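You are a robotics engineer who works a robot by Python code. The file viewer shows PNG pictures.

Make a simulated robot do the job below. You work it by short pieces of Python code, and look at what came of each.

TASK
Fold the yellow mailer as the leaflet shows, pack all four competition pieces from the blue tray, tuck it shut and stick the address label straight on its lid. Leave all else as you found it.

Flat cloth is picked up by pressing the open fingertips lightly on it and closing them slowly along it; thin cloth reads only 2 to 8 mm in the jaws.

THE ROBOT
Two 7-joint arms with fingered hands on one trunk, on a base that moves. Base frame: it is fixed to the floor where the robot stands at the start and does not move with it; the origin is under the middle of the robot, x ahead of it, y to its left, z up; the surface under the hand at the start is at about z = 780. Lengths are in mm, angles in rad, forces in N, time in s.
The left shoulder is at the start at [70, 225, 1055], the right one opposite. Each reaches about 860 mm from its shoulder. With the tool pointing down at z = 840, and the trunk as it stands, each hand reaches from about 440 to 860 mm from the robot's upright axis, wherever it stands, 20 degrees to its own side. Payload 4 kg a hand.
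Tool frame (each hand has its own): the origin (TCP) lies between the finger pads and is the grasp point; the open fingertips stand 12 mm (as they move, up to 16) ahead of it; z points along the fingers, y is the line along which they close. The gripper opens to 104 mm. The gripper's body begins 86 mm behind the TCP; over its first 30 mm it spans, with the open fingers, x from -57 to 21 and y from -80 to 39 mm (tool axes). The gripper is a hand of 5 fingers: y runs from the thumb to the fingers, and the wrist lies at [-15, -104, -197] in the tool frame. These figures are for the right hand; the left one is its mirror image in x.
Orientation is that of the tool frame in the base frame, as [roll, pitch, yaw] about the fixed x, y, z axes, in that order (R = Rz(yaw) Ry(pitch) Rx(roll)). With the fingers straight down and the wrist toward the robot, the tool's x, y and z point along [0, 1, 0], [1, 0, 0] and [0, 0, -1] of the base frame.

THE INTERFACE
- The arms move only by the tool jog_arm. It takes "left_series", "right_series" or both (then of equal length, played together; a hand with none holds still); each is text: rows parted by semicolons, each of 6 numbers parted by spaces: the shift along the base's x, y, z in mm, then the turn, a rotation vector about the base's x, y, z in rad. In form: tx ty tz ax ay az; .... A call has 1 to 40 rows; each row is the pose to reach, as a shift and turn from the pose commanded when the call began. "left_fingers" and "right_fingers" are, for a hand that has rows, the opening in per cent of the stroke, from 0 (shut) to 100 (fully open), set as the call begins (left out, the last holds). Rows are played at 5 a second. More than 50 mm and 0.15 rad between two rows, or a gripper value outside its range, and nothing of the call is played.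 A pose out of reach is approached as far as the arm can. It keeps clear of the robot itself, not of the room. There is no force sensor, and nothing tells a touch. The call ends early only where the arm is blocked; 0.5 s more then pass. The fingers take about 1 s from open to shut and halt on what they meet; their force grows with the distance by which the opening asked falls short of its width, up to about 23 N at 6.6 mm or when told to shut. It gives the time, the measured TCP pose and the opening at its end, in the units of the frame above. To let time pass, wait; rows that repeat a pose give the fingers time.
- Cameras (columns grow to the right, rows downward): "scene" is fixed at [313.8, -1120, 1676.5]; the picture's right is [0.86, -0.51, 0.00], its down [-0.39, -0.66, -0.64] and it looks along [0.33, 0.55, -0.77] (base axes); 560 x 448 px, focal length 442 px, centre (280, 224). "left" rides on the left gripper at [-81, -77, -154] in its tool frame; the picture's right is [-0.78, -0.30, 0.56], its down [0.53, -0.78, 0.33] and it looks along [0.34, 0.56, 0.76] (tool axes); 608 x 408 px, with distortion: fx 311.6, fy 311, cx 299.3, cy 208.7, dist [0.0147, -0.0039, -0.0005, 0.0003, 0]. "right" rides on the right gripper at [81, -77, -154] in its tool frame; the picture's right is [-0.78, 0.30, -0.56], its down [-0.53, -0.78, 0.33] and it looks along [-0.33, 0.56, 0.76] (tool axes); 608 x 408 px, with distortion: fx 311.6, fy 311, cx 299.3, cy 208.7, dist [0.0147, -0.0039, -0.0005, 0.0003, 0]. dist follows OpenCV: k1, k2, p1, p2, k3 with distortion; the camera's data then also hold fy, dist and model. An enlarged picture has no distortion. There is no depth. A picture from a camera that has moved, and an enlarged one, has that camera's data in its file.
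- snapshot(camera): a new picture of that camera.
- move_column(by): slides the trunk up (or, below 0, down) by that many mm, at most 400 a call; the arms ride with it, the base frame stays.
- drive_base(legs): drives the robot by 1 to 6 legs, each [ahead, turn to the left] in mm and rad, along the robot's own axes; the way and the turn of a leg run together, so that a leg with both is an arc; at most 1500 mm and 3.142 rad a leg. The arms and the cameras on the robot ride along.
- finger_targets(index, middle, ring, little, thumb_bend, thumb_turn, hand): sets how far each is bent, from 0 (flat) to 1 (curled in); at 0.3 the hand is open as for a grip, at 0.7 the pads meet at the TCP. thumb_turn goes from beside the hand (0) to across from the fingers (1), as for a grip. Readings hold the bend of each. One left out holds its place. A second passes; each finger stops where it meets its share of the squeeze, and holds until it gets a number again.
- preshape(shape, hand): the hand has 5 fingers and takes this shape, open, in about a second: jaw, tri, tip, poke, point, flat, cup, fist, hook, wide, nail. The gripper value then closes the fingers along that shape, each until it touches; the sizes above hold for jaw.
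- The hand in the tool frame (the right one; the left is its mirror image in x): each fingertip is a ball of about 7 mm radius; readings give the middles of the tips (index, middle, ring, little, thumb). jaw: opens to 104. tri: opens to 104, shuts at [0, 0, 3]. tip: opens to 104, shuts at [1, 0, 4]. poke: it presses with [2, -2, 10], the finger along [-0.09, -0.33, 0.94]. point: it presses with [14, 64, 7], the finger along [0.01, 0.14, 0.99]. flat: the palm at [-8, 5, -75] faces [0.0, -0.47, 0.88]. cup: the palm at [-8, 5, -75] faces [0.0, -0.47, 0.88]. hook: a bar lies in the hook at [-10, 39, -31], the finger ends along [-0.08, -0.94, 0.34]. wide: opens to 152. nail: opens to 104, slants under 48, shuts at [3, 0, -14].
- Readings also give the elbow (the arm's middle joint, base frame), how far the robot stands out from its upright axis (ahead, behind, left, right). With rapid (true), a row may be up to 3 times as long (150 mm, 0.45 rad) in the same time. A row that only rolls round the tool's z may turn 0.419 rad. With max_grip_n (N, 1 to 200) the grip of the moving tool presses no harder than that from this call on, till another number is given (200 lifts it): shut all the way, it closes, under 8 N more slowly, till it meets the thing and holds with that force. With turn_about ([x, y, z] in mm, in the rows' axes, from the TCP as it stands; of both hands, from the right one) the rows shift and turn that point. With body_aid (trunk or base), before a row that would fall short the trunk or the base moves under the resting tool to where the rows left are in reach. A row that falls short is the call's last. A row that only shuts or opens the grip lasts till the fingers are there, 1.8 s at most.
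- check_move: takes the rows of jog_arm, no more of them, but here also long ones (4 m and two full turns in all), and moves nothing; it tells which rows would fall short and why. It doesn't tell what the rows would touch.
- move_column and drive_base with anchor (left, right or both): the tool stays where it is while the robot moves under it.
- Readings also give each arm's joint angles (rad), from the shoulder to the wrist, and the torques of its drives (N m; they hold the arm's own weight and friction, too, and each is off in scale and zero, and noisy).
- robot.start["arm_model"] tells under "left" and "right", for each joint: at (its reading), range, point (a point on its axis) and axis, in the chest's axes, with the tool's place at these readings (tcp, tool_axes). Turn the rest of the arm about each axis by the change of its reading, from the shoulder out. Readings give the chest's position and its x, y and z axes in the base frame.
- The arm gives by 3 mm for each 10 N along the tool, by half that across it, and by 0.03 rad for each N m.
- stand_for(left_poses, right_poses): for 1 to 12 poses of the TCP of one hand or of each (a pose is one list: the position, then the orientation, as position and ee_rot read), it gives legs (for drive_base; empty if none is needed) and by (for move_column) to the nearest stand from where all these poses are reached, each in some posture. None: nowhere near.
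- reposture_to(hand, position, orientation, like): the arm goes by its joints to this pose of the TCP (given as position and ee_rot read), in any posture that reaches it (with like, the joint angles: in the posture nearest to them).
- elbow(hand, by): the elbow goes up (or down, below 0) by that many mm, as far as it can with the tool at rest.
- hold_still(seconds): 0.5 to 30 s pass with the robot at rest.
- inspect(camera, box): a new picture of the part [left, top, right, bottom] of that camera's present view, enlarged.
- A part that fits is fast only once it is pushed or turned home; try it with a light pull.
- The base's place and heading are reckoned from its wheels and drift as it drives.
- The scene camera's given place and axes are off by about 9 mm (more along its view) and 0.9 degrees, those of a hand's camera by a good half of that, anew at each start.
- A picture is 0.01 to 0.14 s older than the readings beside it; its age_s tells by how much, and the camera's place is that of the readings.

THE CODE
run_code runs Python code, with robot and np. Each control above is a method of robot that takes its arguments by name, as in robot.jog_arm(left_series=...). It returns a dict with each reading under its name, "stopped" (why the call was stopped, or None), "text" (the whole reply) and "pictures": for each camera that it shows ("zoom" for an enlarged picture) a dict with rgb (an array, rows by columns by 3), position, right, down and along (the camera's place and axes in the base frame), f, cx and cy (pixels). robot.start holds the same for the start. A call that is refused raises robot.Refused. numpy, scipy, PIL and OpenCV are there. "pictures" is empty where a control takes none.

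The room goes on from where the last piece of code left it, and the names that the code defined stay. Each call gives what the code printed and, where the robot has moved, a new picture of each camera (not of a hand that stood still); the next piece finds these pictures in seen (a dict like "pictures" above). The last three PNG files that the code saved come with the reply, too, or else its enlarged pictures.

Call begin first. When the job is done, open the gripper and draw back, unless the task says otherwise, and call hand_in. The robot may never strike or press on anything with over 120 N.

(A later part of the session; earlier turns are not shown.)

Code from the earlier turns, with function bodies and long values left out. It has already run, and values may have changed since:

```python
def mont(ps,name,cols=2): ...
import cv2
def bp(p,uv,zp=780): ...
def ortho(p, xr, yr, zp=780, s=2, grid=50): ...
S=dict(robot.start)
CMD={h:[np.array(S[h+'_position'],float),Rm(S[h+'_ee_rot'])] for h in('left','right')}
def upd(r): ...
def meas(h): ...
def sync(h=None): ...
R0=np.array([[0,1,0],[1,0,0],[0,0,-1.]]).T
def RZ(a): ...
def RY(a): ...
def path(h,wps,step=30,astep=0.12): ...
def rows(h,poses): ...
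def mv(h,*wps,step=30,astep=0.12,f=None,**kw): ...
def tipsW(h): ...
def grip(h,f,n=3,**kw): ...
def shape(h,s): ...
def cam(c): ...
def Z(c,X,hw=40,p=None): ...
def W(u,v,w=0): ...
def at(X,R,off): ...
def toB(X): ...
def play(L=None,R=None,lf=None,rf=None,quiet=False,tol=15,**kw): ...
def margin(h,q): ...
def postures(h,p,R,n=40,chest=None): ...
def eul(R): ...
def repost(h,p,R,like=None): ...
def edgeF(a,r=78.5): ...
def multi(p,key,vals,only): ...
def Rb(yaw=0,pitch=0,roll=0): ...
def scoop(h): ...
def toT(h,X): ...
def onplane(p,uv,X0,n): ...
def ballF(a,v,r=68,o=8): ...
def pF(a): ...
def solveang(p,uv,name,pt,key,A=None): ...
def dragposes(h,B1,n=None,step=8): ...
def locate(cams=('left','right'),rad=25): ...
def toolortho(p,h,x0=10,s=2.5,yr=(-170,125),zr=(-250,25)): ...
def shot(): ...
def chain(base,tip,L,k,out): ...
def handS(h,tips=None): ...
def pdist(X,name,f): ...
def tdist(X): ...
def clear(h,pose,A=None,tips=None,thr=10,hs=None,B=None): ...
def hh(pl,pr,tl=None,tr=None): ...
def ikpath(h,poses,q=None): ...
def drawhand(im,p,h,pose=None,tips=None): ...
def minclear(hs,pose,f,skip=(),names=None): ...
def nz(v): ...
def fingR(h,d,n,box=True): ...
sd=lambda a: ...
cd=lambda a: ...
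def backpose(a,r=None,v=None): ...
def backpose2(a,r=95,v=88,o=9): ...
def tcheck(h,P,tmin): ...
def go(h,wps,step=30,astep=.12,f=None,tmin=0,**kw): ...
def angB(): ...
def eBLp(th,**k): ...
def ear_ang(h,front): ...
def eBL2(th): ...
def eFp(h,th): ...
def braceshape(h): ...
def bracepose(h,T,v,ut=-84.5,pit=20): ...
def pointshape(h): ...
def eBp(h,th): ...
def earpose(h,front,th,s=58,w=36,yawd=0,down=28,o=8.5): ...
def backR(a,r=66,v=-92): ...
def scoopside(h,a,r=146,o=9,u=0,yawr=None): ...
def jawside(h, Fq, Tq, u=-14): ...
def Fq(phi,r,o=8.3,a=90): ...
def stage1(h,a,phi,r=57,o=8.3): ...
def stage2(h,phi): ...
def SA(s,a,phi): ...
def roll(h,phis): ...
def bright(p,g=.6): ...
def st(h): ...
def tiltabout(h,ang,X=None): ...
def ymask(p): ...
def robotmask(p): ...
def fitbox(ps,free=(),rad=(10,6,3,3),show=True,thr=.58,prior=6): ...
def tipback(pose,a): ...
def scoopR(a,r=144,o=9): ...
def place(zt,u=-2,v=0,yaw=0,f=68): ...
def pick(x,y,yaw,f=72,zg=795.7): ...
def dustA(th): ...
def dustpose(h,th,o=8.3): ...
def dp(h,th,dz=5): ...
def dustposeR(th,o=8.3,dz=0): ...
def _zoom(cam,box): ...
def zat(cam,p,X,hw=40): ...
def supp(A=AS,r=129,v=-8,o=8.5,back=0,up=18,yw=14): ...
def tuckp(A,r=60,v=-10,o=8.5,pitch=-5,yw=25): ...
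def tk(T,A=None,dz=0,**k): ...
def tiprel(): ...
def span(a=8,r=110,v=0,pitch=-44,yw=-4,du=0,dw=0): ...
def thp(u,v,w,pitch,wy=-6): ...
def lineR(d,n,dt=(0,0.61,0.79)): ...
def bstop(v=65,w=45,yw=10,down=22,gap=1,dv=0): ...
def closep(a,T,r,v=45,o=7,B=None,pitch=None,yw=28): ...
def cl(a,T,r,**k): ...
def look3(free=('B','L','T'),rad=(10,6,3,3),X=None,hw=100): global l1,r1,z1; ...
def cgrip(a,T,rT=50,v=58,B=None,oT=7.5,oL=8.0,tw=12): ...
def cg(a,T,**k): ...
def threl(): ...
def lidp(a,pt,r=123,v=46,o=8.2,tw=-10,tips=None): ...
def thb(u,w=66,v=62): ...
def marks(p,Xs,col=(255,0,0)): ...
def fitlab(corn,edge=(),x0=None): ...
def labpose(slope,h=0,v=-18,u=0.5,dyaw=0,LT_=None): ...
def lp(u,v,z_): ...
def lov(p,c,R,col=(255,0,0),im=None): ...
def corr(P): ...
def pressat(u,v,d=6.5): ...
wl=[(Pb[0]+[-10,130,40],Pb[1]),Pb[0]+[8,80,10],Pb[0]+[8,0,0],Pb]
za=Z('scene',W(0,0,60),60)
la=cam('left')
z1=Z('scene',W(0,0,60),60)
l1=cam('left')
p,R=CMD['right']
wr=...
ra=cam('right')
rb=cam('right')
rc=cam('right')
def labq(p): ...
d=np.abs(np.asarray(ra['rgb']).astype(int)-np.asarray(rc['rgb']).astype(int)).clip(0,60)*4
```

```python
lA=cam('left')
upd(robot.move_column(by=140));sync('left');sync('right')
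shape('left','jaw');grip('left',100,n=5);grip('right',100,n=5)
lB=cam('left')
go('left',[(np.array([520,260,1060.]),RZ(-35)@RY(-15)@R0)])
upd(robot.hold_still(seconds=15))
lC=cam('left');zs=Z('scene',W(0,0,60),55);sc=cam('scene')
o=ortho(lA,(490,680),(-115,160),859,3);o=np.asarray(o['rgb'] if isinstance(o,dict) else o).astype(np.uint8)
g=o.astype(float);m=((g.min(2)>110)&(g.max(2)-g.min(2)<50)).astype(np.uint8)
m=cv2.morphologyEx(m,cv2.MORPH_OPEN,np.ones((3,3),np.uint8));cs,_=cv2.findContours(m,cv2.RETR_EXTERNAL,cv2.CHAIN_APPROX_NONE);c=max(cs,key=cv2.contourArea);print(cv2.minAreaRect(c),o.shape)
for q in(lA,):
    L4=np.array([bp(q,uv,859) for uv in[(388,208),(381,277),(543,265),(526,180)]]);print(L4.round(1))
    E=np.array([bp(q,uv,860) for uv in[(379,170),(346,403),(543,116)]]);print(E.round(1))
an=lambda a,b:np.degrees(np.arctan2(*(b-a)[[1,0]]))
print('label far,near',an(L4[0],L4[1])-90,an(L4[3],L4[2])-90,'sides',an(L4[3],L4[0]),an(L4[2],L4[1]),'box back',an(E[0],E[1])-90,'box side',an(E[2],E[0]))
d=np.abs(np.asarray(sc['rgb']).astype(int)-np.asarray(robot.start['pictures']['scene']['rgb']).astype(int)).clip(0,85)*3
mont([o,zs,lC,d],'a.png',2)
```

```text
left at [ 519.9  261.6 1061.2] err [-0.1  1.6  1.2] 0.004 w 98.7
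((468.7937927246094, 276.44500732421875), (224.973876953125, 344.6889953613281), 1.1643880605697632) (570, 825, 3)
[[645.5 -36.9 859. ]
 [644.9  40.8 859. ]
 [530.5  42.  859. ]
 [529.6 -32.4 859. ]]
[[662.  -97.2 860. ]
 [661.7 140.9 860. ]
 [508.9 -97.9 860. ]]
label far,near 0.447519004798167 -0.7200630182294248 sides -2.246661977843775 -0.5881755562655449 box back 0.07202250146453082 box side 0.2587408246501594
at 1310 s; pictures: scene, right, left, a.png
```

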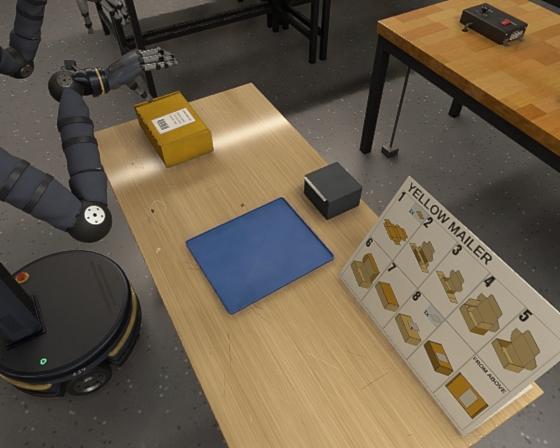

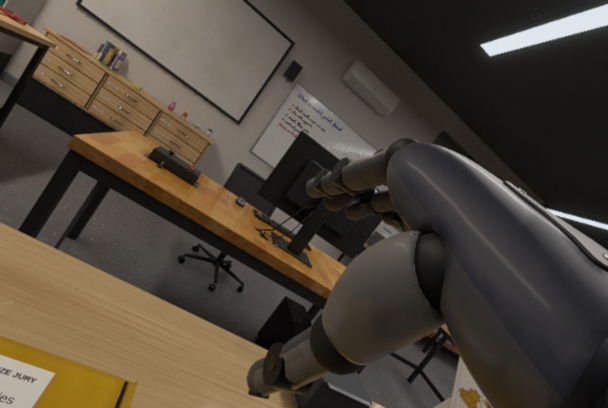

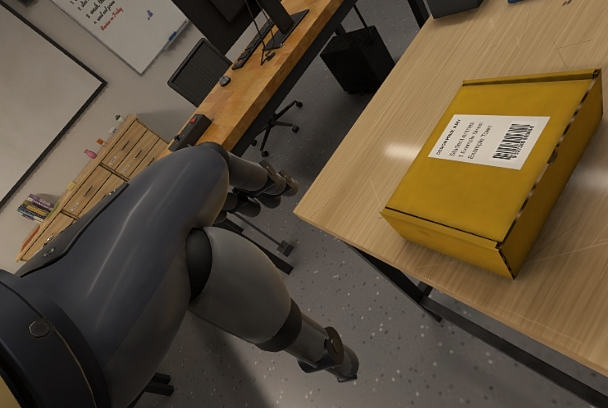

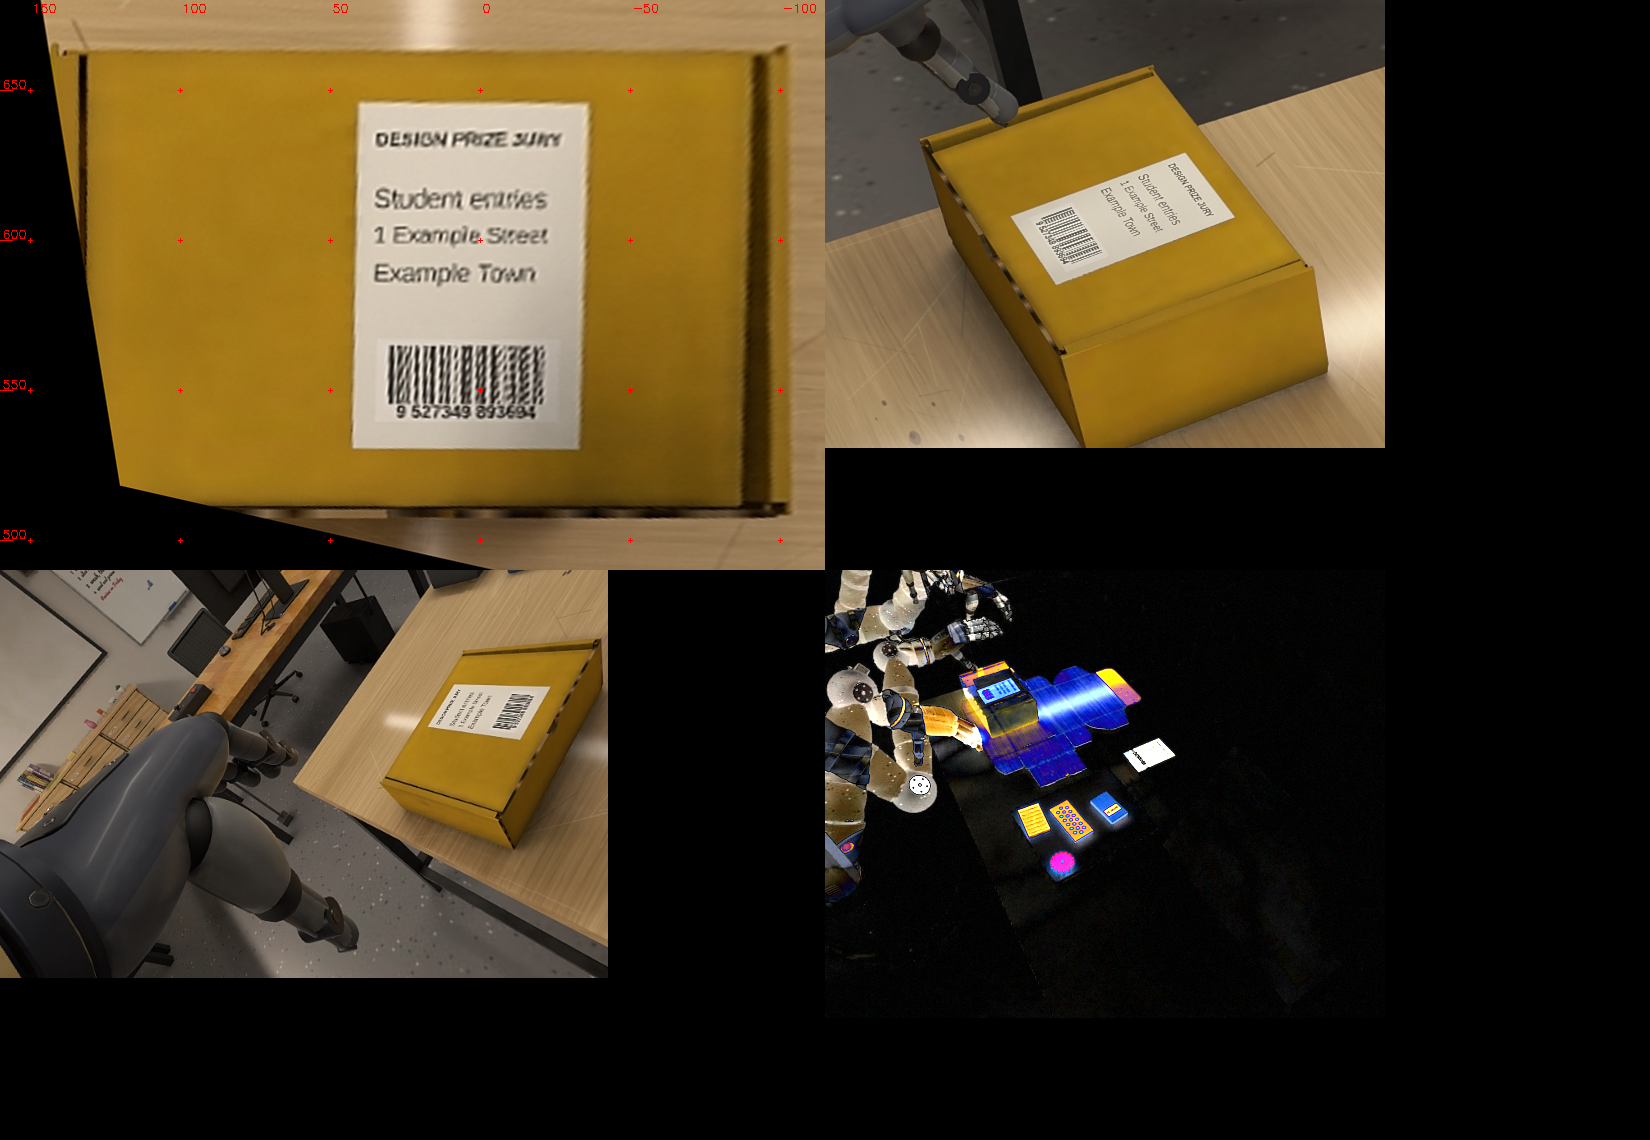

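Request:
hand_in()

```text
Handed in.
```

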